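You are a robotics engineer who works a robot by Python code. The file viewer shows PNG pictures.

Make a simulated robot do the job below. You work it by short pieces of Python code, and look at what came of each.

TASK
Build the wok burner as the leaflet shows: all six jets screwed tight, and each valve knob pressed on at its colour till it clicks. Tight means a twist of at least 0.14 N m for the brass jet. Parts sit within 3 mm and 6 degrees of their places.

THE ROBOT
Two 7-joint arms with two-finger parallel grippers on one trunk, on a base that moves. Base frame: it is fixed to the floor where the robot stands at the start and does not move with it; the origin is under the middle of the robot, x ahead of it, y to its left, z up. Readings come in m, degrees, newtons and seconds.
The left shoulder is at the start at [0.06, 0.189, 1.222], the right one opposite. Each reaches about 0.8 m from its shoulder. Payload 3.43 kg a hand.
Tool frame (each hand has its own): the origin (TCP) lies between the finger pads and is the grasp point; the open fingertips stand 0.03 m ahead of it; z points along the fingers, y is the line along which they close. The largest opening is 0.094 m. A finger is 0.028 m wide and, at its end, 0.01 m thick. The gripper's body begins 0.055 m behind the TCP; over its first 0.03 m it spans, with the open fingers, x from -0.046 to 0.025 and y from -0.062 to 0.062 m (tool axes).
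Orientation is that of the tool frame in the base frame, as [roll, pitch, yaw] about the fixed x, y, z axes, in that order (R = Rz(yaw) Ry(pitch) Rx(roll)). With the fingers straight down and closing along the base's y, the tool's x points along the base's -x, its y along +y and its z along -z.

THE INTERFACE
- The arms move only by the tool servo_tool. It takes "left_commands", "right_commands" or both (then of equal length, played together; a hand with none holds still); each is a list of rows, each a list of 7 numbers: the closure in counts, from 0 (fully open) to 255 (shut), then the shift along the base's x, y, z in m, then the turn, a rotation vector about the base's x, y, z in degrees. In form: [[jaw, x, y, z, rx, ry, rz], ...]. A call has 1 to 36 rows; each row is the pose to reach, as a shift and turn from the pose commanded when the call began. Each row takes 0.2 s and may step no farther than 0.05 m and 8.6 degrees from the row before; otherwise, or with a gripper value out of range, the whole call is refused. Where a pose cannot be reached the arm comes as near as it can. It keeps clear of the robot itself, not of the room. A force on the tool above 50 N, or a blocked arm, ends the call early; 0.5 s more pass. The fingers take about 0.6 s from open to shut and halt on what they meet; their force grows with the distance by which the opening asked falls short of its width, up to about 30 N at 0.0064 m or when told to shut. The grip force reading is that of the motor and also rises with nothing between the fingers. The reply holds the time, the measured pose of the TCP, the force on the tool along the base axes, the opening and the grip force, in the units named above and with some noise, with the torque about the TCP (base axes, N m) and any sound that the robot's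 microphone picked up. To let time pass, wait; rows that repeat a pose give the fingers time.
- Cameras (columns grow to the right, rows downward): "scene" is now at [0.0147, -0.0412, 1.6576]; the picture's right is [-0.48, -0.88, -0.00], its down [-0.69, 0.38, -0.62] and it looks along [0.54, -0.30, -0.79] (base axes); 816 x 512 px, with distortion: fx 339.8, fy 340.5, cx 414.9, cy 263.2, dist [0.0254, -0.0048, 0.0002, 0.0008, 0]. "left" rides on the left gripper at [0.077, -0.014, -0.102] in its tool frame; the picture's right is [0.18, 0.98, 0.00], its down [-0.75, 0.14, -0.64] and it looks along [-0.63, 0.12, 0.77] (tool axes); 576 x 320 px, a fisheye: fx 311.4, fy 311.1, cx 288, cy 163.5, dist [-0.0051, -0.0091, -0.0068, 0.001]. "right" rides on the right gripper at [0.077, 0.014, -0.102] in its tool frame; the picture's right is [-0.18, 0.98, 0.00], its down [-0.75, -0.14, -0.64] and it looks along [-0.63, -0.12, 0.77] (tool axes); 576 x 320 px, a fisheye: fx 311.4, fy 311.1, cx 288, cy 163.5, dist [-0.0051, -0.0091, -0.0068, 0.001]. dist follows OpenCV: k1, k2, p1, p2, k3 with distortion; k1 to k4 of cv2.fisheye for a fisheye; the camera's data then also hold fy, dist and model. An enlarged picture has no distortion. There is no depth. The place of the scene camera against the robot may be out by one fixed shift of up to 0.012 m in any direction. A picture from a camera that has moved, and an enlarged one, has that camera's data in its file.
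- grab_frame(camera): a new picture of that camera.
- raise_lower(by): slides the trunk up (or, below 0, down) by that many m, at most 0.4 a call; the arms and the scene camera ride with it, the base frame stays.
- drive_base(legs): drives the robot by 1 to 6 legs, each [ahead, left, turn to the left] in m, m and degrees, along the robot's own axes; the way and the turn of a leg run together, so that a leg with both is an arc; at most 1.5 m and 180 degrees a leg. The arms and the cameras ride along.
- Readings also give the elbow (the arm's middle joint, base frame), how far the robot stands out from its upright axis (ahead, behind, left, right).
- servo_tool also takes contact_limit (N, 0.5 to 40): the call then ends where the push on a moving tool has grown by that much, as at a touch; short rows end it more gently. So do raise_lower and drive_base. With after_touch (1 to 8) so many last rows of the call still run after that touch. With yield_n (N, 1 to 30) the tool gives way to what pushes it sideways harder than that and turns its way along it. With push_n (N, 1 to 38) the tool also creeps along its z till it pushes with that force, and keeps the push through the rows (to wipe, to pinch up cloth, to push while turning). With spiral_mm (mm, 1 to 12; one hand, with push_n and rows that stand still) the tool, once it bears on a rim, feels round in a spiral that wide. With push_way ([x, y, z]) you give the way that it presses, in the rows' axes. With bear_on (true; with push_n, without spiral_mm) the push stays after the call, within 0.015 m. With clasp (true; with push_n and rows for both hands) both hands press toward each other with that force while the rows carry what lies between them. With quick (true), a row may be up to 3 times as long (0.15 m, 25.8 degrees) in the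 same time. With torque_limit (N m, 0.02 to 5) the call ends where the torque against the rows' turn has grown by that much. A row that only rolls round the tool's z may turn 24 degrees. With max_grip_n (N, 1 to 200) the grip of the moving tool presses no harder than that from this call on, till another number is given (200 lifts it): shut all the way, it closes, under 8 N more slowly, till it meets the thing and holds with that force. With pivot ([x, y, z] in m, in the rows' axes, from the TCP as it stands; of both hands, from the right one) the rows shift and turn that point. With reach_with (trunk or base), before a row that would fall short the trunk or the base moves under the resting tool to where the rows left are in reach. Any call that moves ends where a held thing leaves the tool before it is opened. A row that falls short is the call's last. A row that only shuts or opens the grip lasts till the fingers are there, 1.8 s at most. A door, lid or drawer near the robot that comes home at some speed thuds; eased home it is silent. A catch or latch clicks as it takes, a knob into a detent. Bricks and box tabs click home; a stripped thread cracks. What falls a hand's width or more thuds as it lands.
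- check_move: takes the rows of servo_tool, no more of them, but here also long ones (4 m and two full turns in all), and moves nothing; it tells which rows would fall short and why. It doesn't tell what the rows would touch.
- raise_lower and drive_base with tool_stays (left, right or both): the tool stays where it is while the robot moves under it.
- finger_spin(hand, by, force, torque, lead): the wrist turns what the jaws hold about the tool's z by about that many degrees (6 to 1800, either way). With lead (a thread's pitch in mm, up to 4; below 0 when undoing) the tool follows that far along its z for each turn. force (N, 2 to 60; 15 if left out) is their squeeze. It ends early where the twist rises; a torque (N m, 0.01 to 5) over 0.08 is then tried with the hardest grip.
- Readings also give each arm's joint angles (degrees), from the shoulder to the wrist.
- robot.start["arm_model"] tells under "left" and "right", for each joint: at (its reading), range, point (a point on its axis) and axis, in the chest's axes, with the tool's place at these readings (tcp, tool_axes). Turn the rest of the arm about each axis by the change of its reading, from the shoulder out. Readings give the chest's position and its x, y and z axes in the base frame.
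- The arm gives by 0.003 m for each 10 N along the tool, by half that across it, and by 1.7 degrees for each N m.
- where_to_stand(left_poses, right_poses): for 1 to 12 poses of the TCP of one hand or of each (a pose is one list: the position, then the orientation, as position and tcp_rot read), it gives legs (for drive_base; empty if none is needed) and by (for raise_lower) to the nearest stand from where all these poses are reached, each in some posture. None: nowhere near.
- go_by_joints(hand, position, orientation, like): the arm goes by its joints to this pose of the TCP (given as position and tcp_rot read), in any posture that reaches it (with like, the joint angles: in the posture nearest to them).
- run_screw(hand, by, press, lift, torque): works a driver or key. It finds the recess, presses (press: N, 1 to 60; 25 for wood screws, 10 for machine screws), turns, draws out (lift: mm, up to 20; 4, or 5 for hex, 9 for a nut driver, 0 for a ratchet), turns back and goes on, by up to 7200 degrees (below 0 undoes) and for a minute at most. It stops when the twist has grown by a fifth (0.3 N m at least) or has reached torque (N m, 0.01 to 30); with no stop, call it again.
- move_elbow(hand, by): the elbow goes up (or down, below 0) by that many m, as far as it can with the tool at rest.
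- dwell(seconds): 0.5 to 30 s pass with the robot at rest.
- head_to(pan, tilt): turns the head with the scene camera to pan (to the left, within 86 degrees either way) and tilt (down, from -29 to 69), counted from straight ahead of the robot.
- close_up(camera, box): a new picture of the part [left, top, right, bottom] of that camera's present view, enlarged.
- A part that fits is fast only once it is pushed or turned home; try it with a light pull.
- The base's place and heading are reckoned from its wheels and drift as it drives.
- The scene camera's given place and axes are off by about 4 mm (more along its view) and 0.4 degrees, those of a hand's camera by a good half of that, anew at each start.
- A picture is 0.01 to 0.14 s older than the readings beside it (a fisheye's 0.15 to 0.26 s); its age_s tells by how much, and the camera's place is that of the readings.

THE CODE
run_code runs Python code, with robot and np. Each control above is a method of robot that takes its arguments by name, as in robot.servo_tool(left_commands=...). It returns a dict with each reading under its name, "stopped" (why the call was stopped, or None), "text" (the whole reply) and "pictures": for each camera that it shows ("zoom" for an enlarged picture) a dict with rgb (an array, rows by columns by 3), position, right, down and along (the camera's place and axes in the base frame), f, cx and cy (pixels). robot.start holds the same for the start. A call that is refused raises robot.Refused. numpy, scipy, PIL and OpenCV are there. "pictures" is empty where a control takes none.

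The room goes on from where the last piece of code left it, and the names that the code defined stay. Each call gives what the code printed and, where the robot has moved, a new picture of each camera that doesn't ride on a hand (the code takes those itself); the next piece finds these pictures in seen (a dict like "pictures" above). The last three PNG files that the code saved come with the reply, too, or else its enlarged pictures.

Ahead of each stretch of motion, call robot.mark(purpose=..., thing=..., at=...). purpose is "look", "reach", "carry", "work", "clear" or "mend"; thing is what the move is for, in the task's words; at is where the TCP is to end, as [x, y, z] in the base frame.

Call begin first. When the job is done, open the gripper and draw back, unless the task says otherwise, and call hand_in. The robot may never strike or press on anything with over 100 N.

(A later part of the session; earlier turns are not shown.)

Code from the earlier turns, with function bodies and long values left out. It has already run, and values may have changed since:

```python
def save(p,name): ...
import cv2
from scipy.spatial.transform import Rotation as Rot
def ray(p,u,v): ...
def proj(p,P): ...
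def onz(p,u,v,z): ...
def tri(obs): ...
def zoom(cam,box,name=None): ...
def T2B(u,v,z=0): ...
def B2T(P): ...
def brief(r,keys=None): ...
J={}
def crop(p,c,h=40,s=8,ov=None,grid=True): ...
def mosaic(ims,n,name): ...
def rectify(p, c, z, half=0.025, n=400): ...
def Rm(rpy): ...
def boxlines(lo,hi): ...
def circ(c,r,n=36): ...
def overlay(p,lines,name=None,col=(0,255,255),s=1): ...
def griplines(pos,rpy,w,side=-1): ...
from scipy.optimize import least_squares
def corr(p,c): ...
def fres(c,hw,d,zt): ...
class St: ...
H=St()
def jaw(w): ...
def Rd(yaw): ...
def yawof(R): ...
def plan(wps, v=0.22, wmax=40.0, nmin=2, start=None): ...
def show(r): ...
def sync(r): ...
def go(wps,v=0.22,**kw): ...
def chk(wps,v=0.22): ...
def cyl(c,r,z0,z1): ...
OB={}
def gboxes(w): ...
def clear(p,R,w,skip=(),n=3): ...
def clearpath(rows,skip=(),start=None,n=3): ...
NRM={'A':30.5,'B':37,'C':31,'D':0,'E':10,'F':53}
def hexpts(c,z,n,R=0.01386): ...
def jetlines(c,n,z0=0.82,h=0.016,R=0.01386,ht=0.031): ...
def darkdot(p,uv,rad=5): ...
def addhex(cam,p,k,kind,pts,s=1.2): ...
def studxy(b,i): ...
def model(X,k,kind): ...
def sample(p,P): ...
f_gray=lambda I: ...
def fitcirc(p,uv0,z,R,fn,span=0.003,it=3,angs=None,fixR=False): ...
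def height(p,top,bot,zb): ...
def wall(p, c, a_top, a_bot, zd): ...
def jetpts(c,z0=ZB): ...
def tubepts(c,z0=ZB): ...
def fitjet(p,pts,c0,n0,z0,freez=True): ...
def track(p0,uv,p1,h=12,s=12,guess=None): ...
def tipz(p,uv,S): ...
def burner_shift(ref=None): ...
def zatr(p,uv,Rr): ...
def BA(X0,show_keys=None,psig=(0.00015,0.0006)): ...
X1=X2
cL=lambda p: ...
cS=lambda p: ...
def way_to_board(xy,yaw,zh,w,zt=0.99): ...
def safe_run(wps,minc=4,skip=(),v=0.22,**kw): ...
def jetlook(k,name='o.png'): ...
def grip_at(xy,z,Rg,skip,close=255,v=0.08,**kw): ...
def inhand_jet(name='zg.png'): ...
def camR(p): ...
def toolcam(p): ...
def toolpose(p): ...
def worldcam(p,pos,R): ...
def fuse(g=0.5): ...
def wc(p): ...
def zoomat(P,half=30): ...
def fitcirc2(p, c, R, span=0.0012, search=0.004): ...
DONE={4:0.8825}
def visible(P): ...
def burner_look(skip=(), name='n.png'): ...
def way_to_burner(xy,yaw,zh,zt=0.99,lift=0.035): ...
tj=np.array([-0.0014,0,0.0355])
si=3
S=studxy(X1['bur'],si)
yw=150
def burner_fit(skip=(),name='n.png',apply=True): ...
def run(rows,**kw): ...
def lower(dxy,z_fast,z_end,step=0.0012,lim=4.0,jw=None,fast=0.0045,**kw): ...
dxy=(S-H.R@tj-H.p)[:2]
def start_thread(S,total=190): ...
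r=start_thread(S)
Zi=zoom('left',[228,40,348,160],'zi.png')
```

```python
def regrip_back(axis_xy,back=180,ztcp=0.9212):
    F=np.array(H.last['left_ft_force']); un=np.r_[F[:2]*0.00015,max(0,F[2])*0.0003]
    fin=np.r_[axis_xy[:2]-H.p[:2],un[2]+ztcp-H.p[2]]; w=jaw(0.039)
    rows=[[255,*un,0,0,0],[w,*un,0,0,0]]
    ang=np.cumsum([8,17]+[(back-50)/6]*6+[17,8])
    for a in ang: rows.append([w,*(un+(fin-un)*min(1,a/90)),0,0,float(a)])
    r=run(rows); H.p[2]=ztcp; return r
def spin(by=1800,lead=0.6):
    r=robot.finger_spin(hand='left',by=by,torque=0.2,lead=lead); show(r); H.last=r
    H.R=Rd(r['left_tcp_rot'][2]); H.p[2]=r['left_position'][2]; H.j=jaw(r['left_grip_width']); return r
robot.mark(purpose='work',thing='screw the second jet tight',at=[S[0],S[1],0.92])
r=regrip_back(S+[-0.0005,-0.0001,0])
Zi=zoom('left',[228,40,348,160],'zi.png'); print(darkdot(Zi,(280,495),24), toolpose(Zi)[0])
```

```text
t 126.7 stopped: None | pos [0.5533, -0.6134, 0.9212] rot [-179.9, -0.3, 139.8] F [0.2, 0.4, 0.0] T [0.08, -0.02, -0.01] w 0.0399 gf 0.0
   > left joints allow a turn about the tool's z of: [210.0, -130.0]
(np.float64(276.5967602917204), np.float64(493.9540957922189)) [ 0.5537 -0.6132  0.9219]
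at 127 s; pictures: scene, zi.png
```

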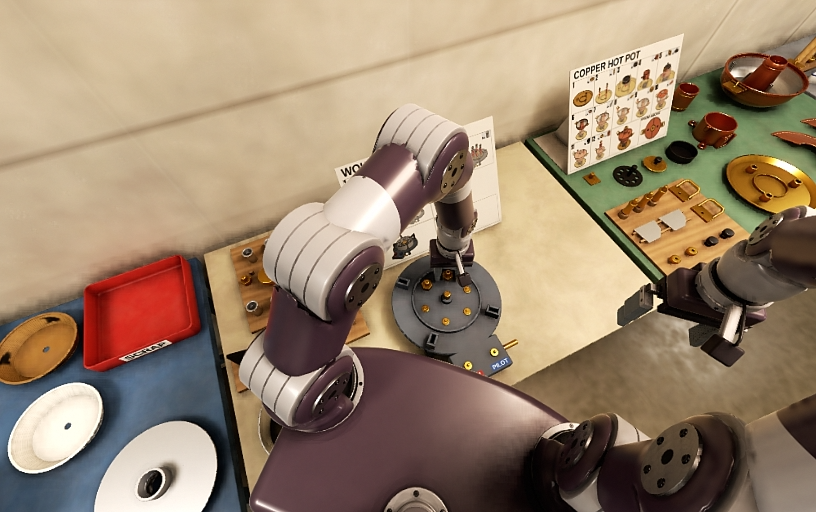

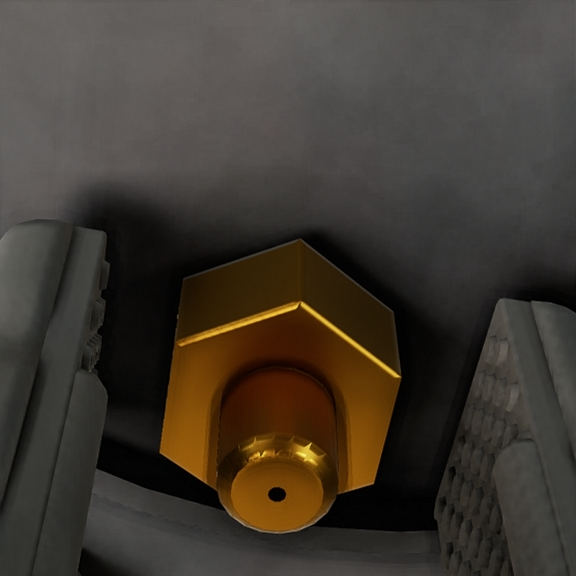

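```python
def seat_check(si,name='zi.png'):
    fuse(0); 
    Z=zoom('left',[228,40,348,160],name); q=darkdot(Z,(281,485),28); print('tip px',np.round(q,1))
    return Z,q
def scene_jets(name='sj.png'):
    Z=zoom('scene',[400,262,496,338]); pc=cS(Z); L=[]
    for i in DONE:
        P=studxy(X1['bur'],i); P[2]=0.8825+0.0277; q=darkdot(Z,proj(pc,P)[0],9); o,rr=ray(pc,*q)
        t=((P-o)[:2]@rr[:2])/(rr[:2]@rr[:2]); X=o+rr*t; print(i,'foot z by the head camera',round(X[2]-0.0277,4),'side mm',round(np.linalg.norm((X-P)[:2])*1000,2)); L.append(np.array([X]))
    overlay(pc,L,name); return Z
r=spin()
Zk,q=seat_check(si)
```

```text
t 190.8 stopped: the twist at the wrist rose to the torque asked for | pos [0.5536, -0.6117, 0.9183] rot [-179.3, 0.0, 83.4] F [0.6, -1.0, -0.2] T [-0.04, -0.01, 0.01] w 0.0407 gf 0.1
   > fingers rolled: 1001.0
   > strokes: 8
   > stopped: the twist at the wrist rose to the torque asked for
tip px [277.7 505.3]
at 191 s; pictures: scene, zi.png
```

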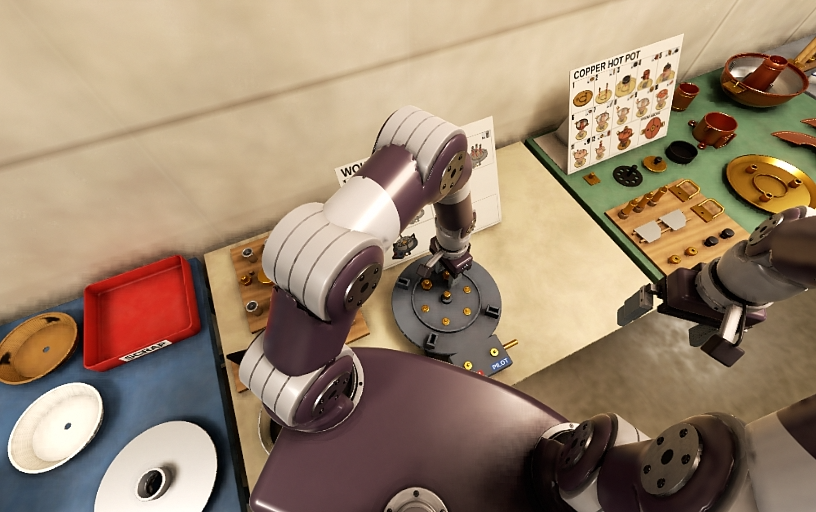

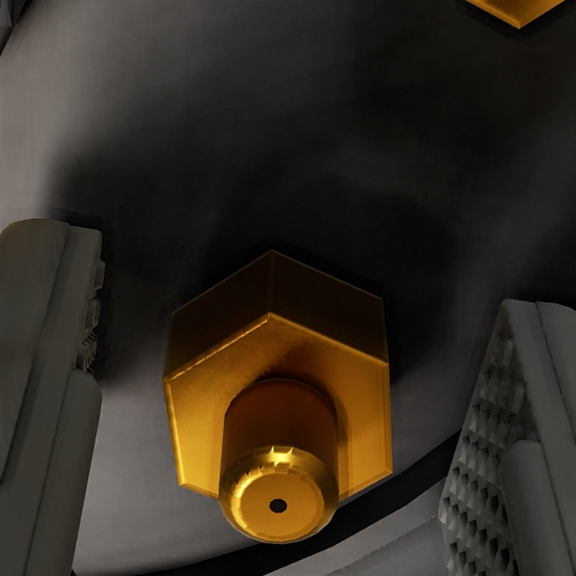

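```python
def resync():
    H.R=Rot.from_matrix([Rm(H.last['left_tcp_rot']),toolpose(fuse(1.0))[1]]).mean().as_matrix()
def jetlook(k,name='o.png'):
    save(fuse(),'l.png'); Z=zoom('left',[228,40,348,160]); pc=wc(Z)
    g=proj(pc,J[k])[0]; q=darkdot(Z,g,28); X=onz(pc,*q,0.8325+0.0277)
    print('tip px',np.round(q,1),'pred',g.round(1),'pos',X,'moved',(X-J[k])[:2]*1000)
    overlay(pc,jetlines(X,NRM[k],0.8325,0.0138,0.0134,0.0277),name); return Z,X
resync(); DONE[3]=0.8825; OB['s3']=jetpts(studxy(X1['bur'],3),0.8825)
robot.mark(purpose='reach',thing='third jet',at=[*J['D'][:2],0.8675])
r=safe_run(way_to_board(J['D'],90,0.897,0.036),minc=3)
if r:
    Zs8=scene_jets(); ZjD,XD=jetlook('D')
```

```text
14 [(6.2, 'rim', 'f+', 0), (6.3, 's3', 'f+', 0), (12.3, 'post', 'f-', 0), (14.4, 'jetD', 'f-', 13)]
t 194.1 stopped: None | pos [0.8529, -0.3917, 0.8987] rot [-180.0, 0.1, 89.9] F [-0.5, -0.1, -0.6] T [-0.01, 0.0, -0.02] w 0.0365 gf 0.0
   > left joints allow a turn about the tool's z of: [100.0, -240.0]
4 foot z by the head camera 0.8823 side mm 0.12
3 foot z by the head camera 0.8824 side mm 0.01
tip px [273.6 340. ] pred [277.3 337.3] pos [ 0.8521 -0.3915  0.8602] moved [-0.4107 -0.0215]
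at 194 s; pictures: scene, sj.png, l.png, o.png
```

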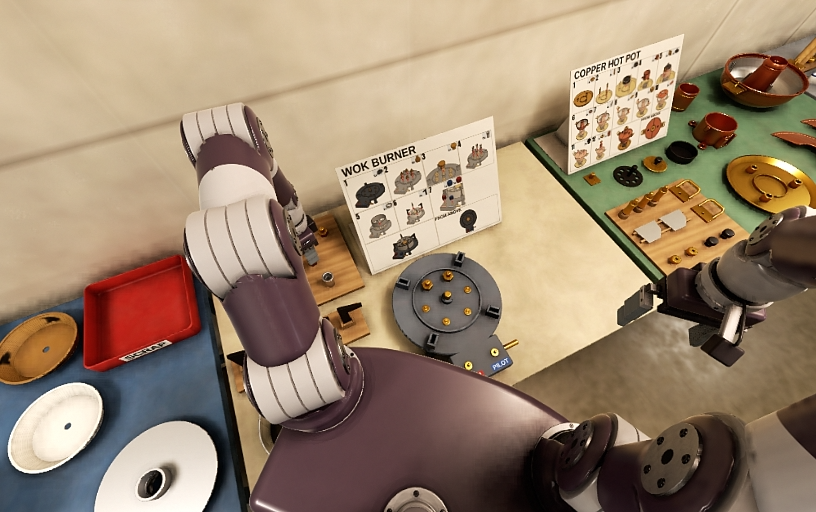

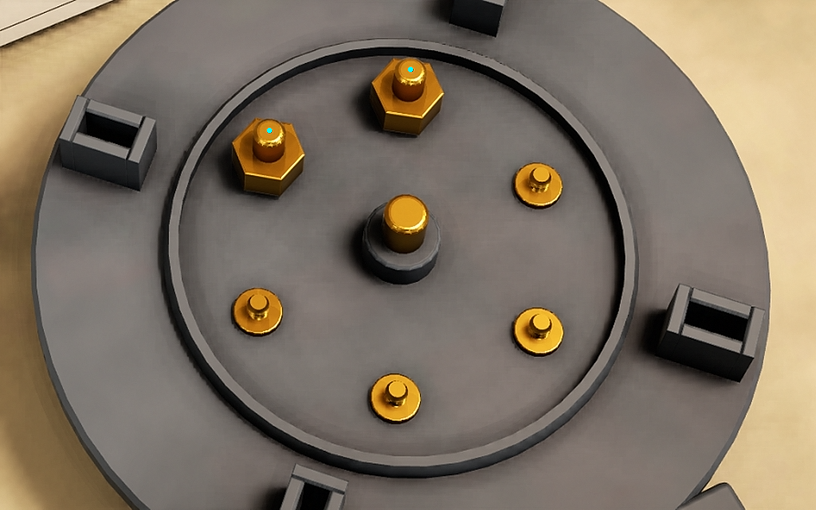

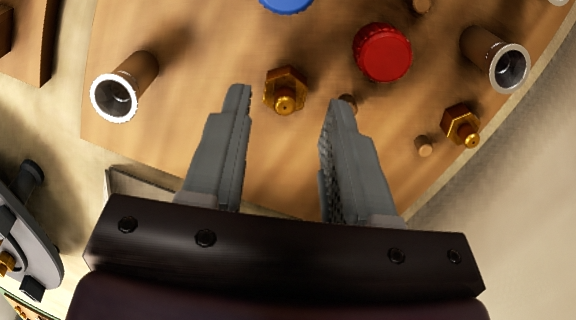

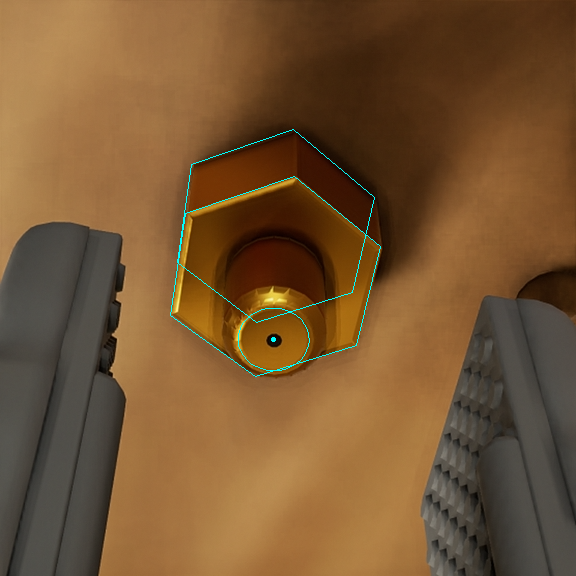

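```python
Yg=zoom('left',[0,225,70,295],'yg.png')
def grip_at(xy,z,Rg,skip,close=255,v=0.08,minc=2.5,**kw):
    tgt=np.r_[xy[:2],z]
    wps=[(np.r_[tgt[:2],(H.p[2]+z)/2],Rg,H.j),(tgt,Rg,H.j)]
    rows=plan(wps,v=v); cp=clearpath(rows,skip=skip); print(cp)
    if cp[0][0]<minc: print('NOT RUN'); return None
    rows=np.vstack([rows,rows[-1]]); rows[-1,0]=close
    return run(rows,**kw)
def inhand_jet(name='zg.png'):
    fuse(); Z=zoom('left',[228,40,348,160],name); q=darkdot(Z,(280,506),26)
    dep=H.p[2]-0.8328; t=onz(toolcam(Z),*q,dep-0.0277); t[2]=dep; print('tip px',np.round(q,1),'foot in tool',t); return t
def jet_to_stud(k,X,yaw,si,name,yw=160):
    global tj,S
    r=grip_at(X,0.8675,Rd(yaw),('jet'+k,))
    if r is None or r['stopped'] or not 0.023<r['left_grip_width']<0.028: return None
    tj=inhand_jet(); del OB['jet'+k]
    if np.abs(tj[:2]).max()>0.003: return None
    S=studxy(X1['bur'],si)
    robot.mark(purpose='carry',thing=name+' to its stud',at=[S[0],S[1],0.921])
    r=safe_run(way_to_burner(S-Rd(yw)@tj,yw,0.934),minc=3)
    if r is None or r['stopped']: return None
    save(fuse(),'l.png'); d=burner_fit(skip=(si,)); dxy=(S-H.R@tj-H.p)[:2]; print('correction',dxy)
    if np.abs(dxy).max()>0.003: return None
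    r=lower(dxy,0.9275,0.9175); return r
si=2
r=jet_to_stud('D',XD,90,si,'third jet')
```

```text
[(5.3, 'peg0', 'f+', 2), (12.2, 'red', 'f+', 1), (33.1, 'blue', 'f-', 1)]
t 196.4 stopped: None | pos [0.8519, -0.3913, 0.8682] rot [-179.9, 0.1, 90.0] F [-0.4, -0.1, 0.8] T [-0.01, -0.01, 0.02] w 0.0257 gf 29.9
   > left joints allow a turn about the tool's z of: [100.0, -240.0]
tip px [281.8 501.9] foot in tool [-0.      0.      0.0347]
18 [(20.7, 'rim', 'f-', 17), (23.4, 'peg0', 'f+', 0), (26.3, 'red', 'f+', 0), (28.5, 's3', 'f+', 17)]
t 201.0 stopped: None | pos [0.4958, -0.6278, 0.9338] rot [-179.8, 0.2, 159.8] F [0.8, 0.7, 0.4] T [0.02, -0.01, 0.02] w 0.0257 gf 29.6
   > left joints allow a turn about the tool's z of: [240.0, -100.0]
seen [0, 1, 5, 'p'] offset mm [0.67 0.82 0.49] res mm [-3.39 -4.8   0.17 -0.05 -0.08  0.21  0.2   0.12]
correction [0.0015 0.0009]
t 202.7 stopped: stopped in row 6 (left hand): the force on the tool changed by as much as was asked; the commanded pose now lies on the row's line, as far along as the tool got | pos [0.4974, -0.6267, 0.9251] rot [-179.9, 0.2, 159.8] F [0.3, -0.3, -1.0] T [0.02, -0.04, 0.01] w 0.0257 gf 30.1
   > left joints allow a turn about the tool's z of: [240.0, -100.0]
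   > stopped in row 6 (left hand): the force on the tool changed by as much as was asked; the commanded pose now lies on the row's line, as far along as the tool got
at 203 s; pictures: scene, zg.png, l.png, n.png
```

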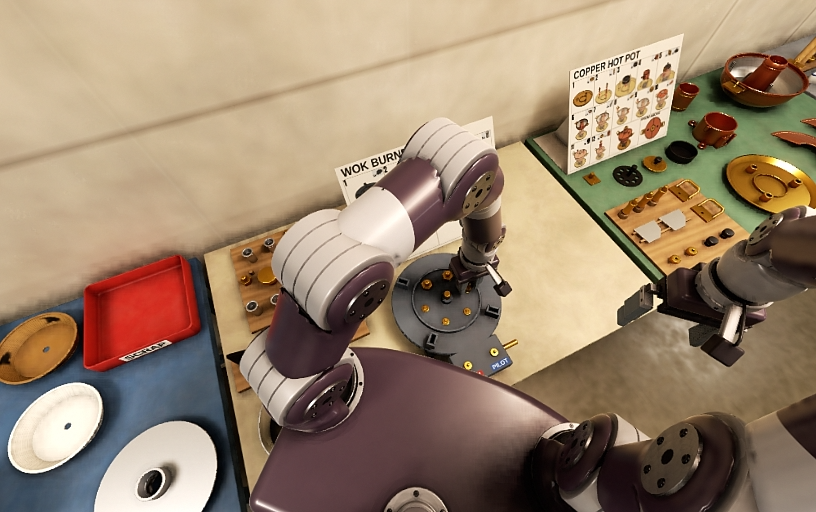

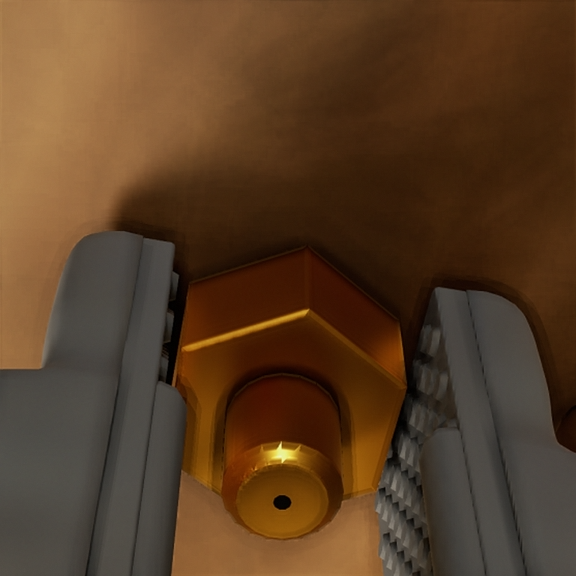

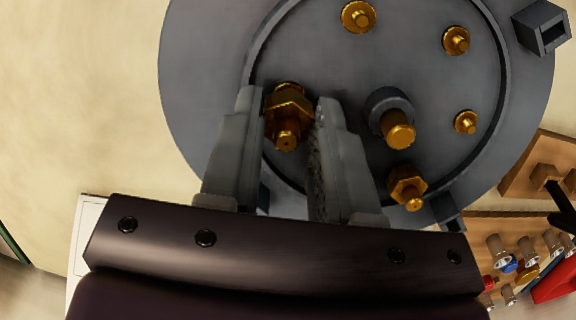

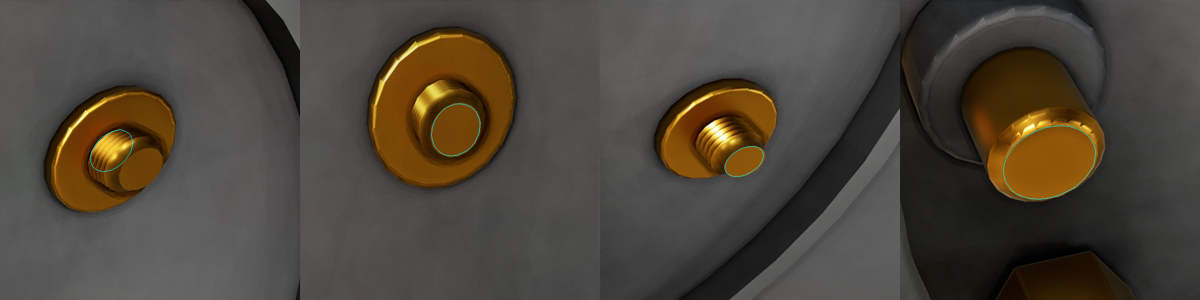

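```python
def burner_fit(skip=(),name='n.png',apply=True):
    ims=[];ob=[]
    Rr_=Rot.from_matrix([Rm(H.last['left_tcp_rot']),toolpose(H.pic)[1]]).mean().as_matrix(); R_keep=H.R; H.R=Rr_
    for i in range(6):
        if i in skip: continue
        P=studxy(X1['bur'],i)
        if i in DONE: P[2]=DONE[i]+0.0277
        if not visible(P): continue
        Z=zoomat(P,28); pc=wc(Z)
        if i in DONE: q=darkdot(Z,proj(pc,P)[0],30); X=onz(pc,*q,P[2]); L=[circ(X,0.001)]
        else: X,sc=fitcirc2(pc,P,0.00285,search=0.0024); L=[circ(X,0.00285)]
        ob.append((i,P,X)); ims.append(overlay(pc,L).resize((300,300)))
    P=np.r_[X1['bur'][:2],X1['postz'][0]]
    if 'post' not in skip and visible(P):
        Z=zoomat(P,36); pc=wc(Z); X,sc=fitcirc2(pc,P,0.0062,search=0.003); ob.append(('p',P,X)); ims.append(overlay(pc,[circ(X,0.0062)]).resize((300,300)))
    if ims: mosaic(ims,len(ims),name)
    o=wc(H.pic)['position']; H.R=R_keep; c0=H.p+[0,0,-0.03]
    def res(d):
        e=[]; Rq=Rot.from_rotvec(d[3:]).as_matrix()
        for i,P,X in ob:
            Q=c0+Rq@(P-c0)+d[:3]; Y=o+(X-o)*(Q[2]-o[2])/(X[2]-o[2]); e+=list((Y-Q)[:2]/0.00015)
        return np.r_[e,d[2]/0.0007,d[:2]/0.01,d[3:]/0.0015]
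    s=least_squares(res,np.zeros(6),x_scale=0.001,loss='cauchy',f_scale=2.0)
    print('seen',[i for i,_,_ in ob],'offset mm',(s.x*1000).round(2),'res mm',(s.fun[:-6]*0.15).round(2))
    if apply: H.p=H.p-s.x[:3]
    return s.x[:3]
fuse(0); d=burner_fit(skip=(si,)); print('stud minus jet',(S-H.R@tj-H.p)*1000,H.p)
Zi=zoom('left',[228,40,348,160]); print(darkdot(Zi,(280,505),14))
overlay(wc(Zi),[circ(S-[0,0,0.0085],0.0088)],'zi.png',s=2)
```

```text
seen [0, 1, 5, 'p'] offset mm [-0.54 -0.79 -0.29 -0.4   0.22  0.41] res mm [ 0.01 -0.02  0.01  0.01 -0.07  0.01  0.05 -0.  ]
stud minus jet [-0.5353 -0.7857 -1.2839] [ 0.4978 -0.6269  0.9254]
(np.float64(281.4984859604135), np.float64(503.4721646154289))
at 203 s; pictures: n.png, zi.png
```

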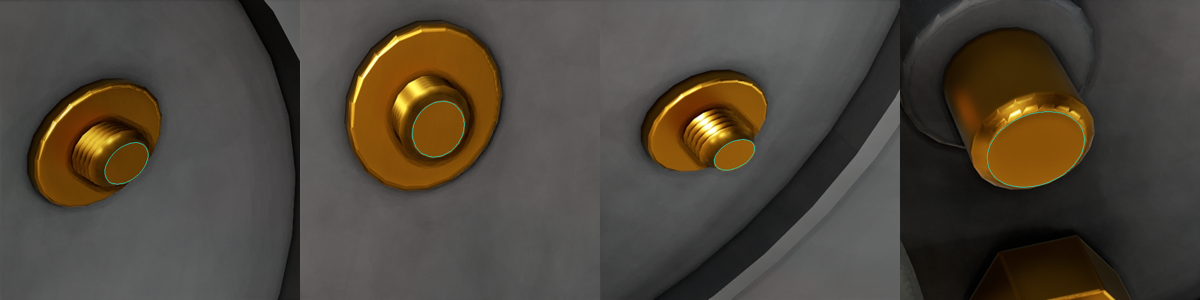

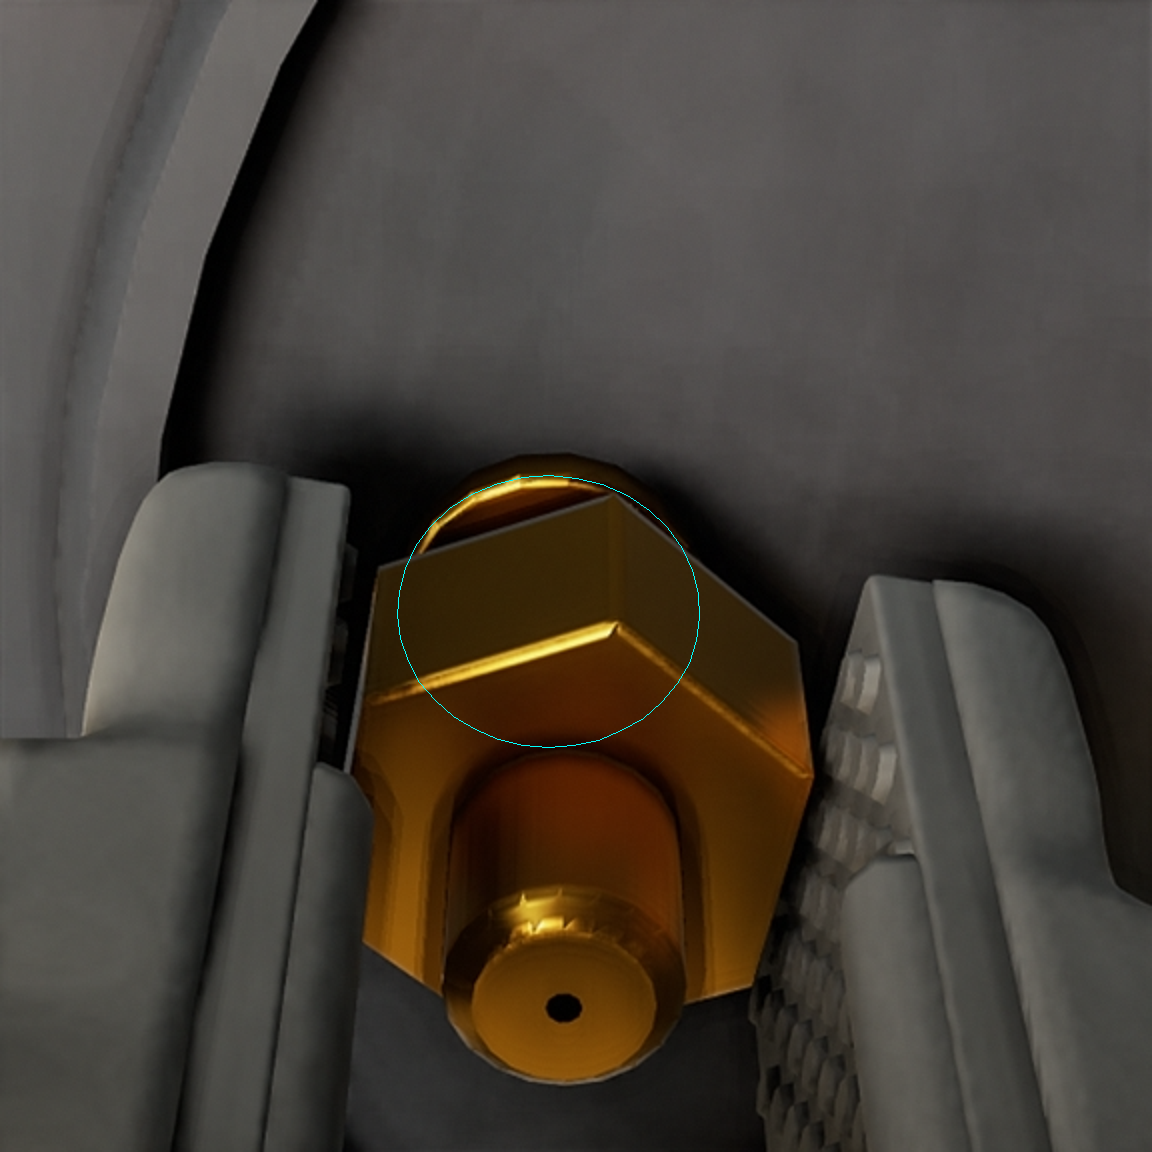

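```python
robot.mark(purpose='carry',thing='third jet onto its stud',at=[S[0],S[1],0.921])
dxy=(S-H.R@tj-H.p)[:2]
r=lower(dxy,H.p[2]+0.0002,0.9175)
fuse(0); d=burner_fit(skip=(si,)); print('stud minus jet',(S-H.R@tj-H.p)*1000,H.p)
```

```text
t 204.6 stopped: stopped in row 7 (left hand): the force on the tool changed by as much as was asked; the commanded pose now lies on the row's line, as far along as the tool got | pos [0.4958, -0.6265, 0.9214] rot [-179.9, 0.1, 159.8] F [-1.0, 0.9, -0.7] T [0.03, 0.07, 0.02] w 0.0257 gf 30.4
   > left joints allow a turn about the tool's z of: [240.0, -100.0]
   > stopped in row 7 (left hand): the force on the tool changed by as much as was asked; the commanded pose now lies on the row's line, as far along as the tool got
seen [0, 1, 5, 'p'] offset mm [ 0.69 -0.16  0.03 -0.51  0.1   0.67] res mm [-0.08 -0.05  0.03  0.03 -0.05  0.    0.1   0.01]
stud minus jet [ 0.6932 -0.1592  2.7355] [ 0.4966 -0.6275  0.9214]
at 205 s; pictures: scene, n.png
```

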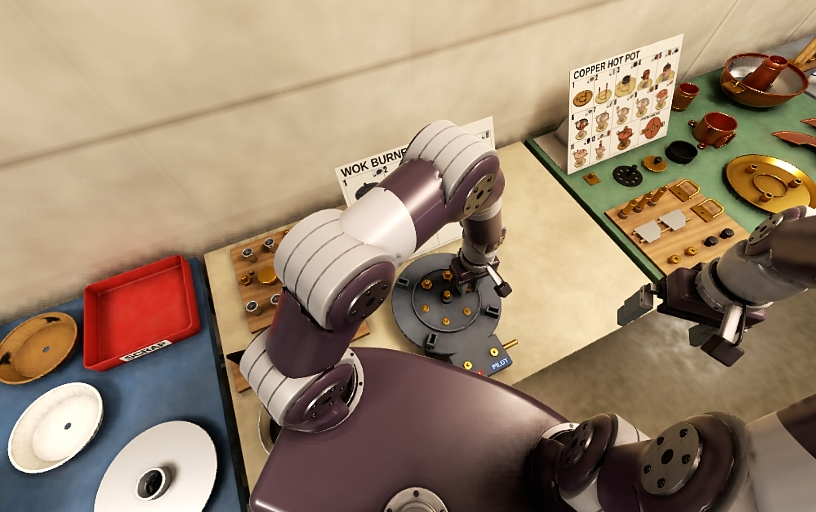

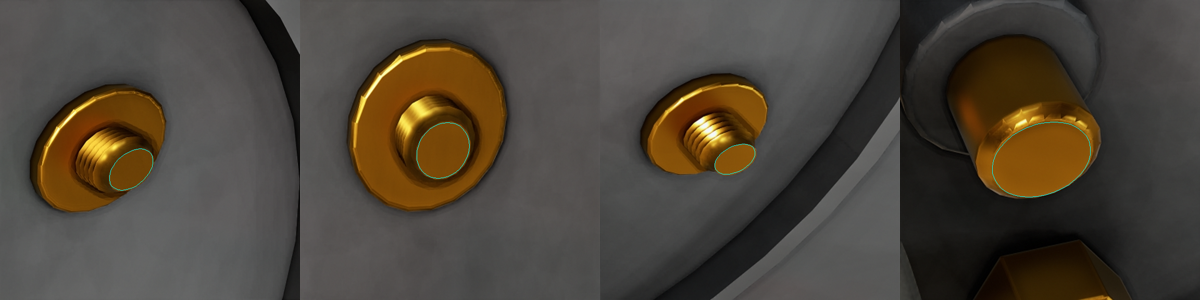

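```python
def screw(si,name,total=190):
    S=studxy(X1['bur'],si); St_=S+0.0005*H.R[:,0]
    robot.mark(purpose='work',thing='screw the '+name+' tight',at=[S[0],S[1],0.92])
    F0=np.array(H.last['left_ft_force'])
    r=start_thread(St_,total)
    if r['stopped'] or r['left_position'][2]>0.923: return None
    F1=np.array(r['left_ft_force']); ax=St_+np.r_[(F0+F1)[:2]*0.00015/2,0]
    r=regrip_back(ax,ztcp=0.9215)
    if r['stopped']: return None
    Z=zoom('left',[228,40,348,160],'zi0.png'); q=darkdot(Z,(281,497),26); print('open tip px',np.round(q,1))
    if abs(q[0]-281)>16 or abs(q[1]-497)>16: return None
    r=spin(lead=0.5); seat_check(si); return r
r=screw(si,'third jet')
```

```text
t 207.3 stopped: None | pos [0.496, -0.6285, 0.9214] rot [-179.8, 0.4, -29.8] F [-3.5, 3.6, 3.7] T [-0.02, 0.05, 0.03] w 0.0257 gf 29.9
   > left joints allow a turn about the tool's z of: [50.0, -290.0]
t 210.4 stopped: None | pos [0.4977, -0.6282, 0.92] rot [179.9, 0.0, 149.8] F [0.0, 0.3, 0.1] T [0.0, -0.02, 0.02] w 0.0397 gf 0.0
   > left joints allow a turn about the tool's z of: [230.0, -110.0]
open tip px [285.  498.9]
t 265.5 stopped: the twist at the wrist rose to the torque asked for | pos [0.5094, -0.6211, 0.9137] rot [-178.2, -1.4, 0.9] F [2.3, 12.0, 3.3] T [0.26, -0.03, -0.08] w 0.039 gf 0.0
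   > fingers rolled: 776.0
   > strokes: 7
   > stopped: the twist at the wrist rose to the torque asked for
tip px [278.6 463.3]
at 266 s; pictures: scene, zi0.png, zi.png
```

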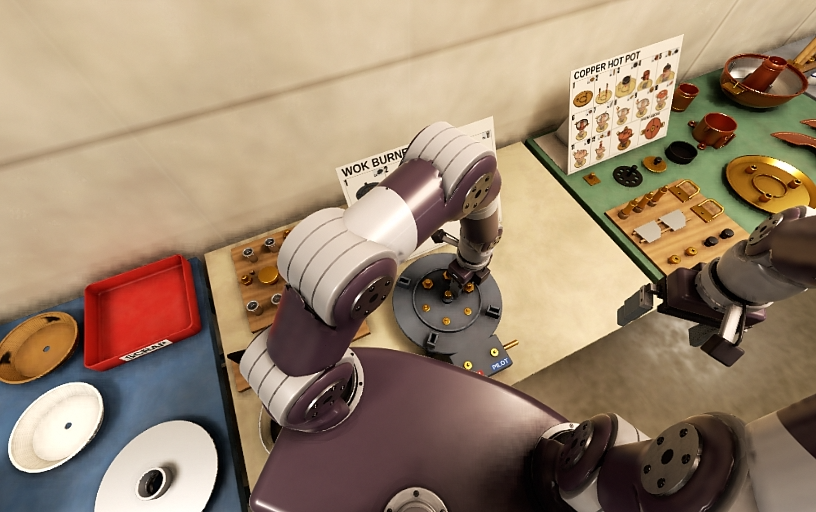

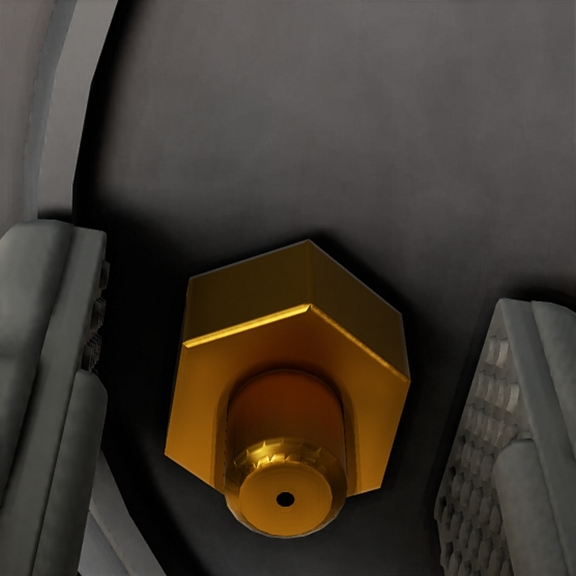

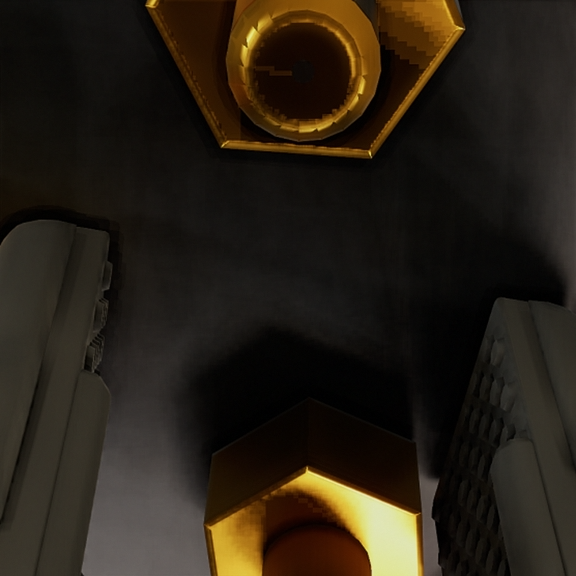

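```python
print(r['text'])
save(H.pic,'l.png')
Z=burner_shift(); save(Z,'zs.png')
Y4=zoom('right',[490,0,576,86],'y4.png')
```

```text
time_s: 265.5
left_position: [0.5094, -0.6211, 0.9137]
left_tcp_rot: [-178.2, -1.4, 0.9]
left_ft_force: [2.3, 12.0, 3.3]
left_mean force: [2.62, 9.37, 2.29]
left_wrist_torque: [0.26, -0.03, -0.08]
left_grip_width: 0.039
left_gripper_force: 0.0
left_joint angles: [-26.1, 37.0, 36.4, 86.5, -4.0, 22.0, -89.2]
left_elbow: [0.4966, -0.5035, 1.36]
right_position: [0.1928, -0.689, 1.1552]
right_tcp_rot: [-179.8, 0.0, 120.0]
right_ft_force: [-0.6, -0.4, 0.3]
right_mean force: [0.12, -0.11, -0.11]
right_wrist_torque: [-0.01, -0.03, -0.01]
right_grip_width: 0.094
right_gripper_force: 0.0
right_joint angles: [21.0, -4.9, 14.5, 126.6, 0.0, 43.8, -21.0]
right_elbow: [0.1572, -0.4814, 1.5307]
trunk travel left (down, up): [-0.795, 0.195]
robot x, y, heading: [0.287, -0.2899, -60.1]
stands out: [0.457, 0.256, 0.277, 0.343]
chest position: [0.2857, -0.2871, 1.2217]
chest axes: [[0.4988, -0.8667, 0.0004], [0.8667, 0.4988, -0.0005], [0.0002, 0.0006, 1.0]]
head pan, tilt: [18.0, 60.0]
fingers rolled: 776.0
strokes: 7
stopped: the twist at the wrist rose to the torque asked for
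s0 0.95 [ 0.17 -0.1 ] | s1 0.91 [-0.49  0.09] | s2 0.48 [ 0.   -8.18] | s3 0.38 [-8.33  0.96] | s5 0.69 [ 0.33 -0.84] | sock 1.0 [0.17 1.02] | sock2 0.35 [-0.88 14.7 ] | post 0.58 [0.2  2.04] |
at 266 s; pictures: l.png, zs.png, y4.png
```

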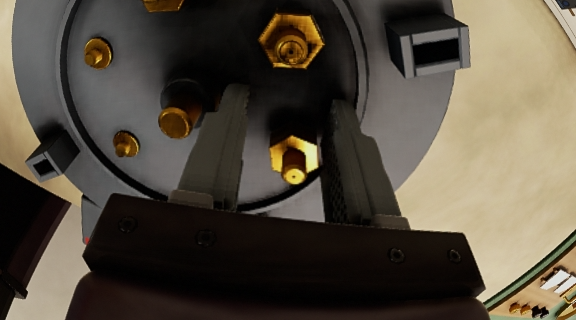

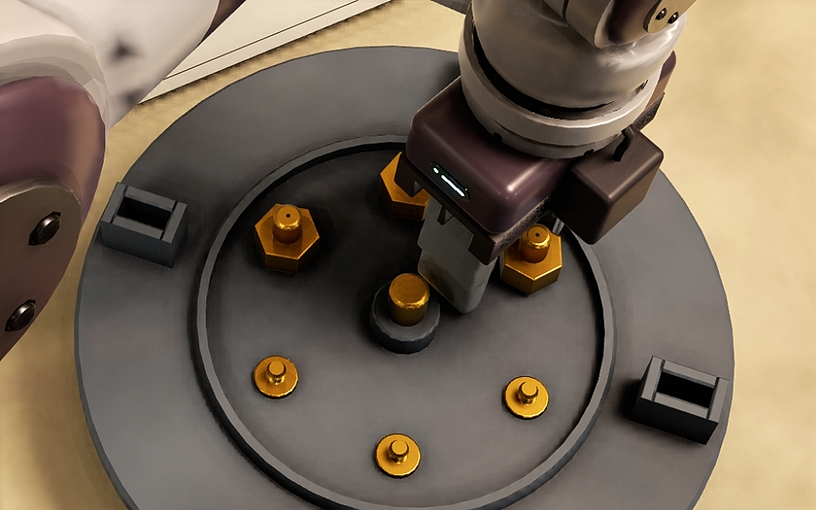

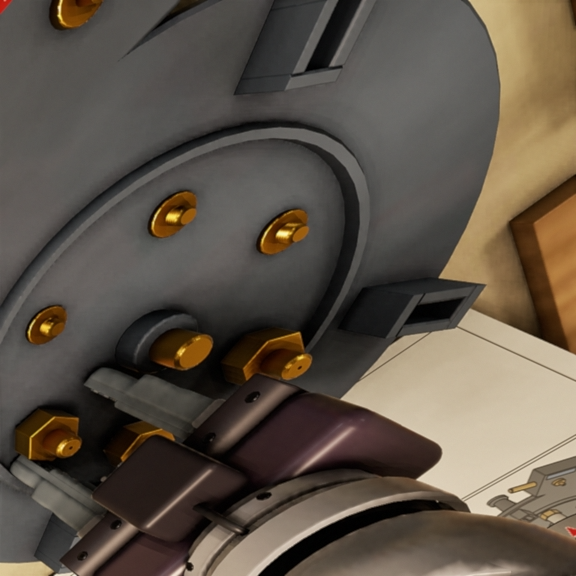

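```python
robot.mark(purpose='mend',thing='free the finger from the rim at the third jet',at=[0.5105,-0.6205,0.925])
w=jaw(0.040)
r=run([[w,0.0005,0.0010,0.002,0,0,0],[w,0.001,0.0015,0.005,0,0,0],[w,0.001,0.0015,0.009,0,0,0],[w,0.001,0.0015,0.012,0,0,0]])
resync(); print(H.p,Rot.from_matrix(H.R).as_euler('xyz',degrees=True))
Zs9=zoom('scene',[400,262,496,338],'zs.png'); save(H.pic,'l.png')
```

```text
t 267.1 stopped: None | pos [0.5084, -0.6268, 0.9261] rot [-178.7, -1.5, 0.6] F [0.8, -0.5, 0.2] T [0.0, -0.02, -0.03] w 0.04 gf 0.0
   > left joints allow a turn about the tool's z of: [80.0, -260.0]
[ 0.5092 -0.627   0.9259] [-178.6732   -1.4695    0.6119]
at 267 s; pictures: scene, zs.png, l.png
```

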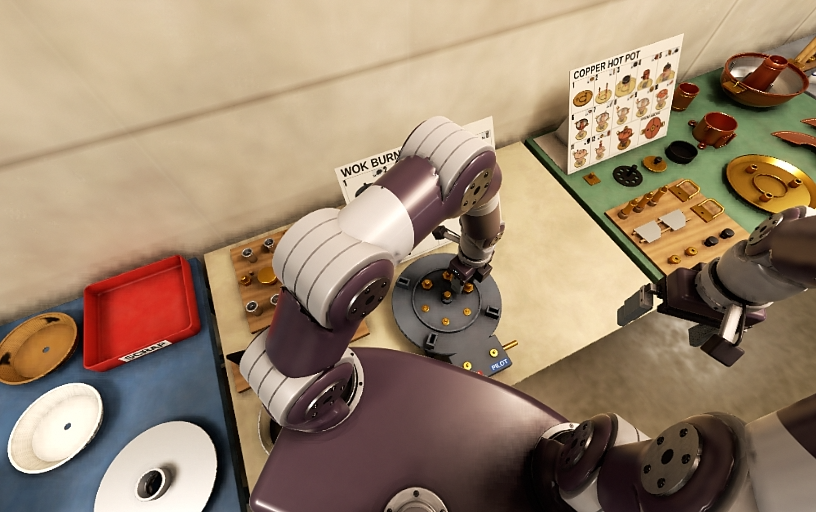

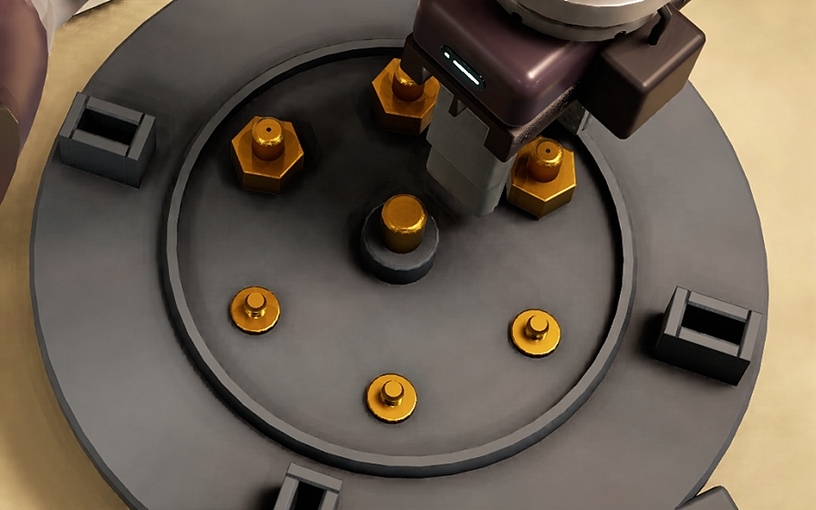

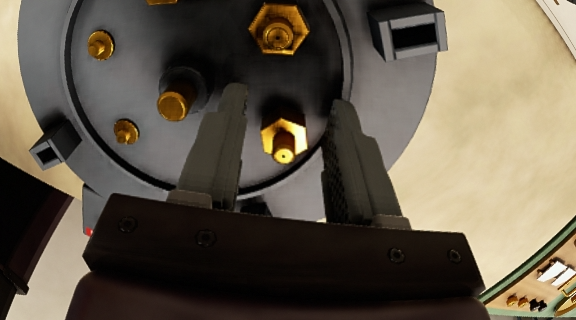

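```python
def scene_burner(Z,use,jets=(),name='sj.png'):
    pc=cS(Z); ob=[]; L=[]
    for i in use:
        if i=='p':
            P=np.r_[X1['bur'][:2],X1['postz'][0]]; X,sc=fitcirc2(pc,P,0.0062,search=0.002); L.append(circ(X,0.0062))
        else:
            P=studxy(X1['bur'],i)
            if i in DONE: P[2]=DONE[i]+0.0277; X=onz(pc,*darkdot(Z,proj(pc,P)[0],8),P[2]); L.append(np.array([X]))
            else: X,sc=fitcirc2(pc,P,0.00285,search=0.0022); L.append(circ(X,0.00285))
        ob.append((P,X))
    c=X1['bur'][:2]
    def res(d):
        R2=np.array([[np.cos(d[2]),-np.sin(d[2])],[np.sin(d[2]),np.cos(d[2])]])
        return np.concatenate([c+R2@(P[:2]-c)+d[:2]-X[:2] for P,X in ob])/0.0002
    s=least_squares(res,np.zeros(3),x_scale=0.001,loss='cauchy',f_scale=2); print('shift mm',(s.x[:2]*1000).round(2),'turn deg',np.degrees(s.x[2]).round(2),'res',(s.fun*0.2).round(2))
    b=X1['bur'].copy(); b[:2]+=s.x[:2]; b[4]+=s.x[2]
    for i in jets:
        P=studxy(b,i); P[2]=0.8830+0.0277; q=darkdot(Z,proj(pc,P)[0],9); o,rr=ray(pc,*q)
        t=((P-o)[:2]@rr[:2])/(rr[:2]@rr[:2]); X=o+rr*t; print(' jet',i,'foot z',round(X[2]-0.0277,4),'side mm',round(np.linalg.norm((X-P)[:2])*1000,2)); L.append(np.array([X]))
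    overlay(pc,L,name); return b
b_old=scene_burner(Zs8,[0,1,2,5,3,4,'p'],[3,4])
b_new=scene_burner(Zs9,[0,1,5,4,'p'],[2,4])
print(b_old,b_new)
```

```text
shift mm [-0.01 -0.18] turn deg 0.09 res [-0.15  0.06 -0.14 -0.04 -0.07 -0.05 -0.1   0.07  0.11 -0.17  0.13 -0.08  0.45  0.28]
 jet 3 foot z 0.8821 side mm 0.01
 jet 4 foot z 0.8822 side mm 0.04
shift mm [-0.16 -0.74] turn deg -0.57 res [-0.03 -0.04  0.01 -0.1   0.03  0.07  0.26 -0.1  -0.27  0.18]
 jet 2 foot z 0.8912 side mm 1.81
 jet 4 foot z 0.882 side mm 0.12
[ 0.5136 -0.5722  0.8894  0.058   2.3353] [ 0.5134 -0.5728  0.8894  0.058   2.3236]
at 267 s; pictures: sj.png
```

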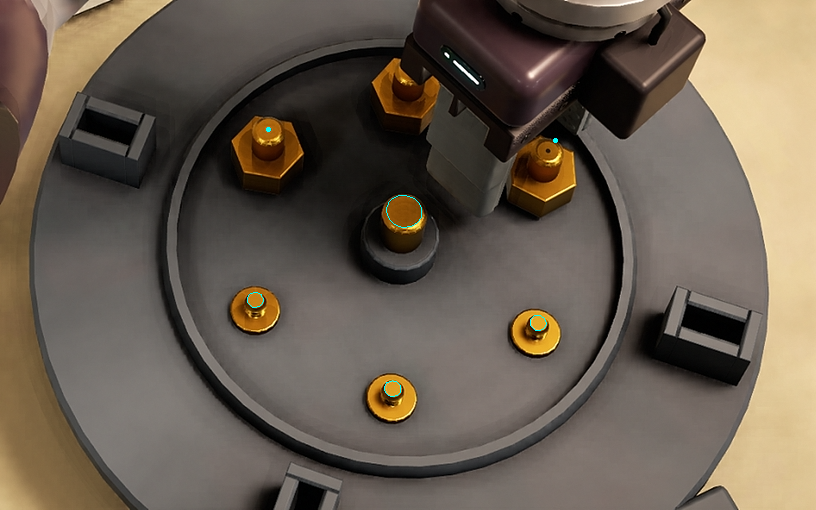

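```python
darkdot0=darkdot
def darkdot(p,uv,rad=5,rp=None):
    rp=rp or max(1.5,rad*0.28)
    g=p['rgb'].astype(np.float32).sum(2); a=cv2.GaussianBlur(g,(0,0),rp*0.5)
    # darker than its surround on every side
    ring=np.min([cv2.warpAffine(a,np.float32([[1,0,1.9*rp*np.cos(t)],[0,1,1.9*rp*np.sin(t)]]),a.shape[::-1],borderMode=cv2.BORDER_REPLICATE) for t in np.arange(8)*np.pi/4],0)
    sc=(ring-a)/(ring+30)
    u,v=int(round(uv[0])),int(round(uv[1])); y0,x0=max(0,v-rad),max(0,u-rad); W=sc[y0:v+rad+1,x0:u+rad+1]
    iy,ix=np.unravel_index(W.argmax(),W.shape)
    return darkdot0(p,(x0+ix,y0+iy),int(np.ceil(rp*1.9)))
b_new=scene_burner(Zs9,[0,1,5,4,'p'],[2,4])
X1['bur']=X1['bur']+(b_new-b_old); print(X1['bur'])
d=burner_fit(skip=(2,),apply=False)
```

```text
shift mm [-0.16 -0.74] turn deg -0.57 res [-0.03 -0.04  0.01 -0.1   0.03  0.07  0.26 -0.1  -0.27  0.18]
 jet 2 foot z 0.8822 side mm 0.04
 jet 4 foot z 0.882 side mm 0.12
[ 0.5134 -0.5726  0.8894  0.058   2.322 ]
seen [0, 3, 5, 'p'] offset mm [-1.89  0.1  -0.96 -1.5   0.27  0.26] res mm [-0.04 -0.05  1.08  0.05  0.08 -0.25 -0.13  0.24]
at 267 s; pictures: sj.png, n.png
```

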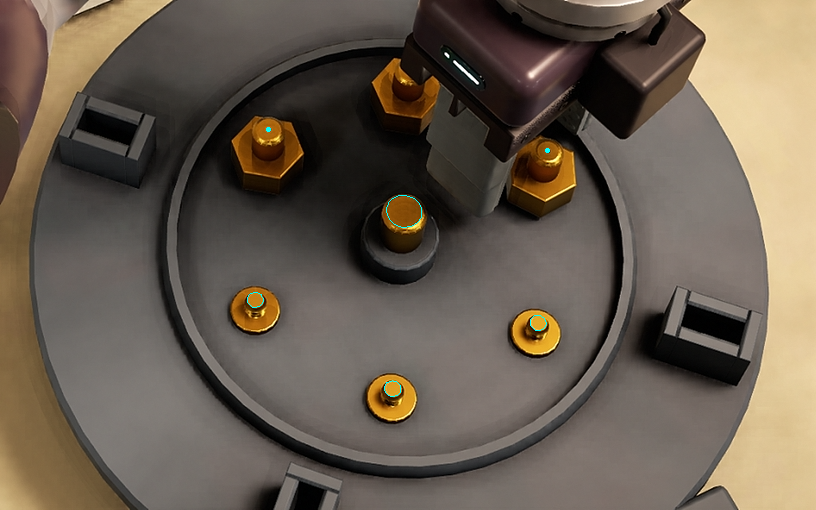

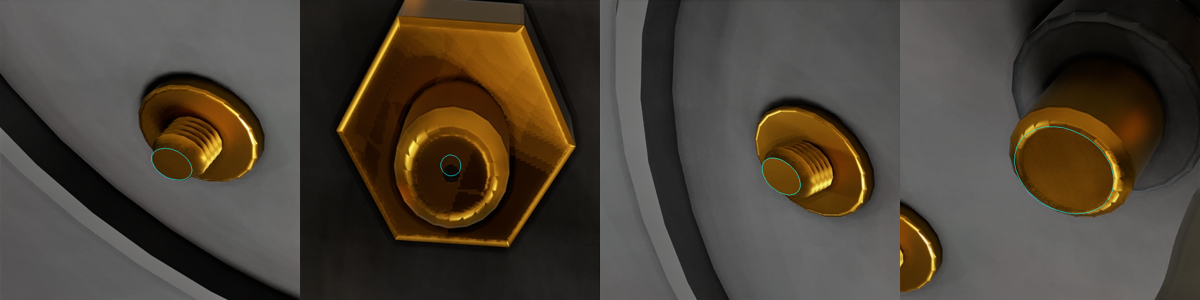

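```python
Zq=zoomat(np.r_[studxy(X1['bur'],2)[:2],0.9],36); pc=wc(Zq)
q=darkdot(Zq,proj(pc,np.r_[studxy(X1['bur'],2)[:2]+d[:2],0.9099+d[2]])[0],25); Xj=onz(pc,*q,0.9099+d[2]); print(Xj,studxy(X1['bur'],2),q)
def hexangle(pc,c,ztop):
    I=cv2.GaussianBlur(rectify(pc,c,ztop,0.018,240).astype(np.float32),(0,0),1.0); px=0.036/240
    gx=cv2.Sobel(I,cv2.CV_32F,1,0); gy=cv2.Sobel(I,cv2.CV_32F,0,1); best=[]
    for n in np.arange(0,60,1.0):
        s=0
        for k in range(6):
            a=np.radians(n+60*k); t=np.linspace(-0.0055,0.0055,9)
            X=0.0116*np.cos(a)-t*np.sin(a); Y=0.0116*np.sin(a)+t*np.cos(a)
            iy=np.round(119.5-X/px).astype(int); ix=np.round(119.5-Y/px).astype(int)
            s+=np.sqrt(np.linalg.norm(gy[iy,ix]*np.cos(a)+gx[iy,ix]*np.sin(a),axis=-1)).sum()
        best.append(s)
    return float(np.argmax(best))
n=hexangle(pc,Xj,Xj[2]-0.0139); print(n)
overlay(pc,jetlines(Xj,n,Xj[2]-0.0277,0.0138,0.0134,0.0277),'o.png')
```

```text
[ 0.4948 -0.628   0.9089] [ 0.4965 -0.6281  0.8894] (np.float64(286.39702557212934), np.float64(384.5045007044647))
50.0
at 267 s; pictures: o.png
```

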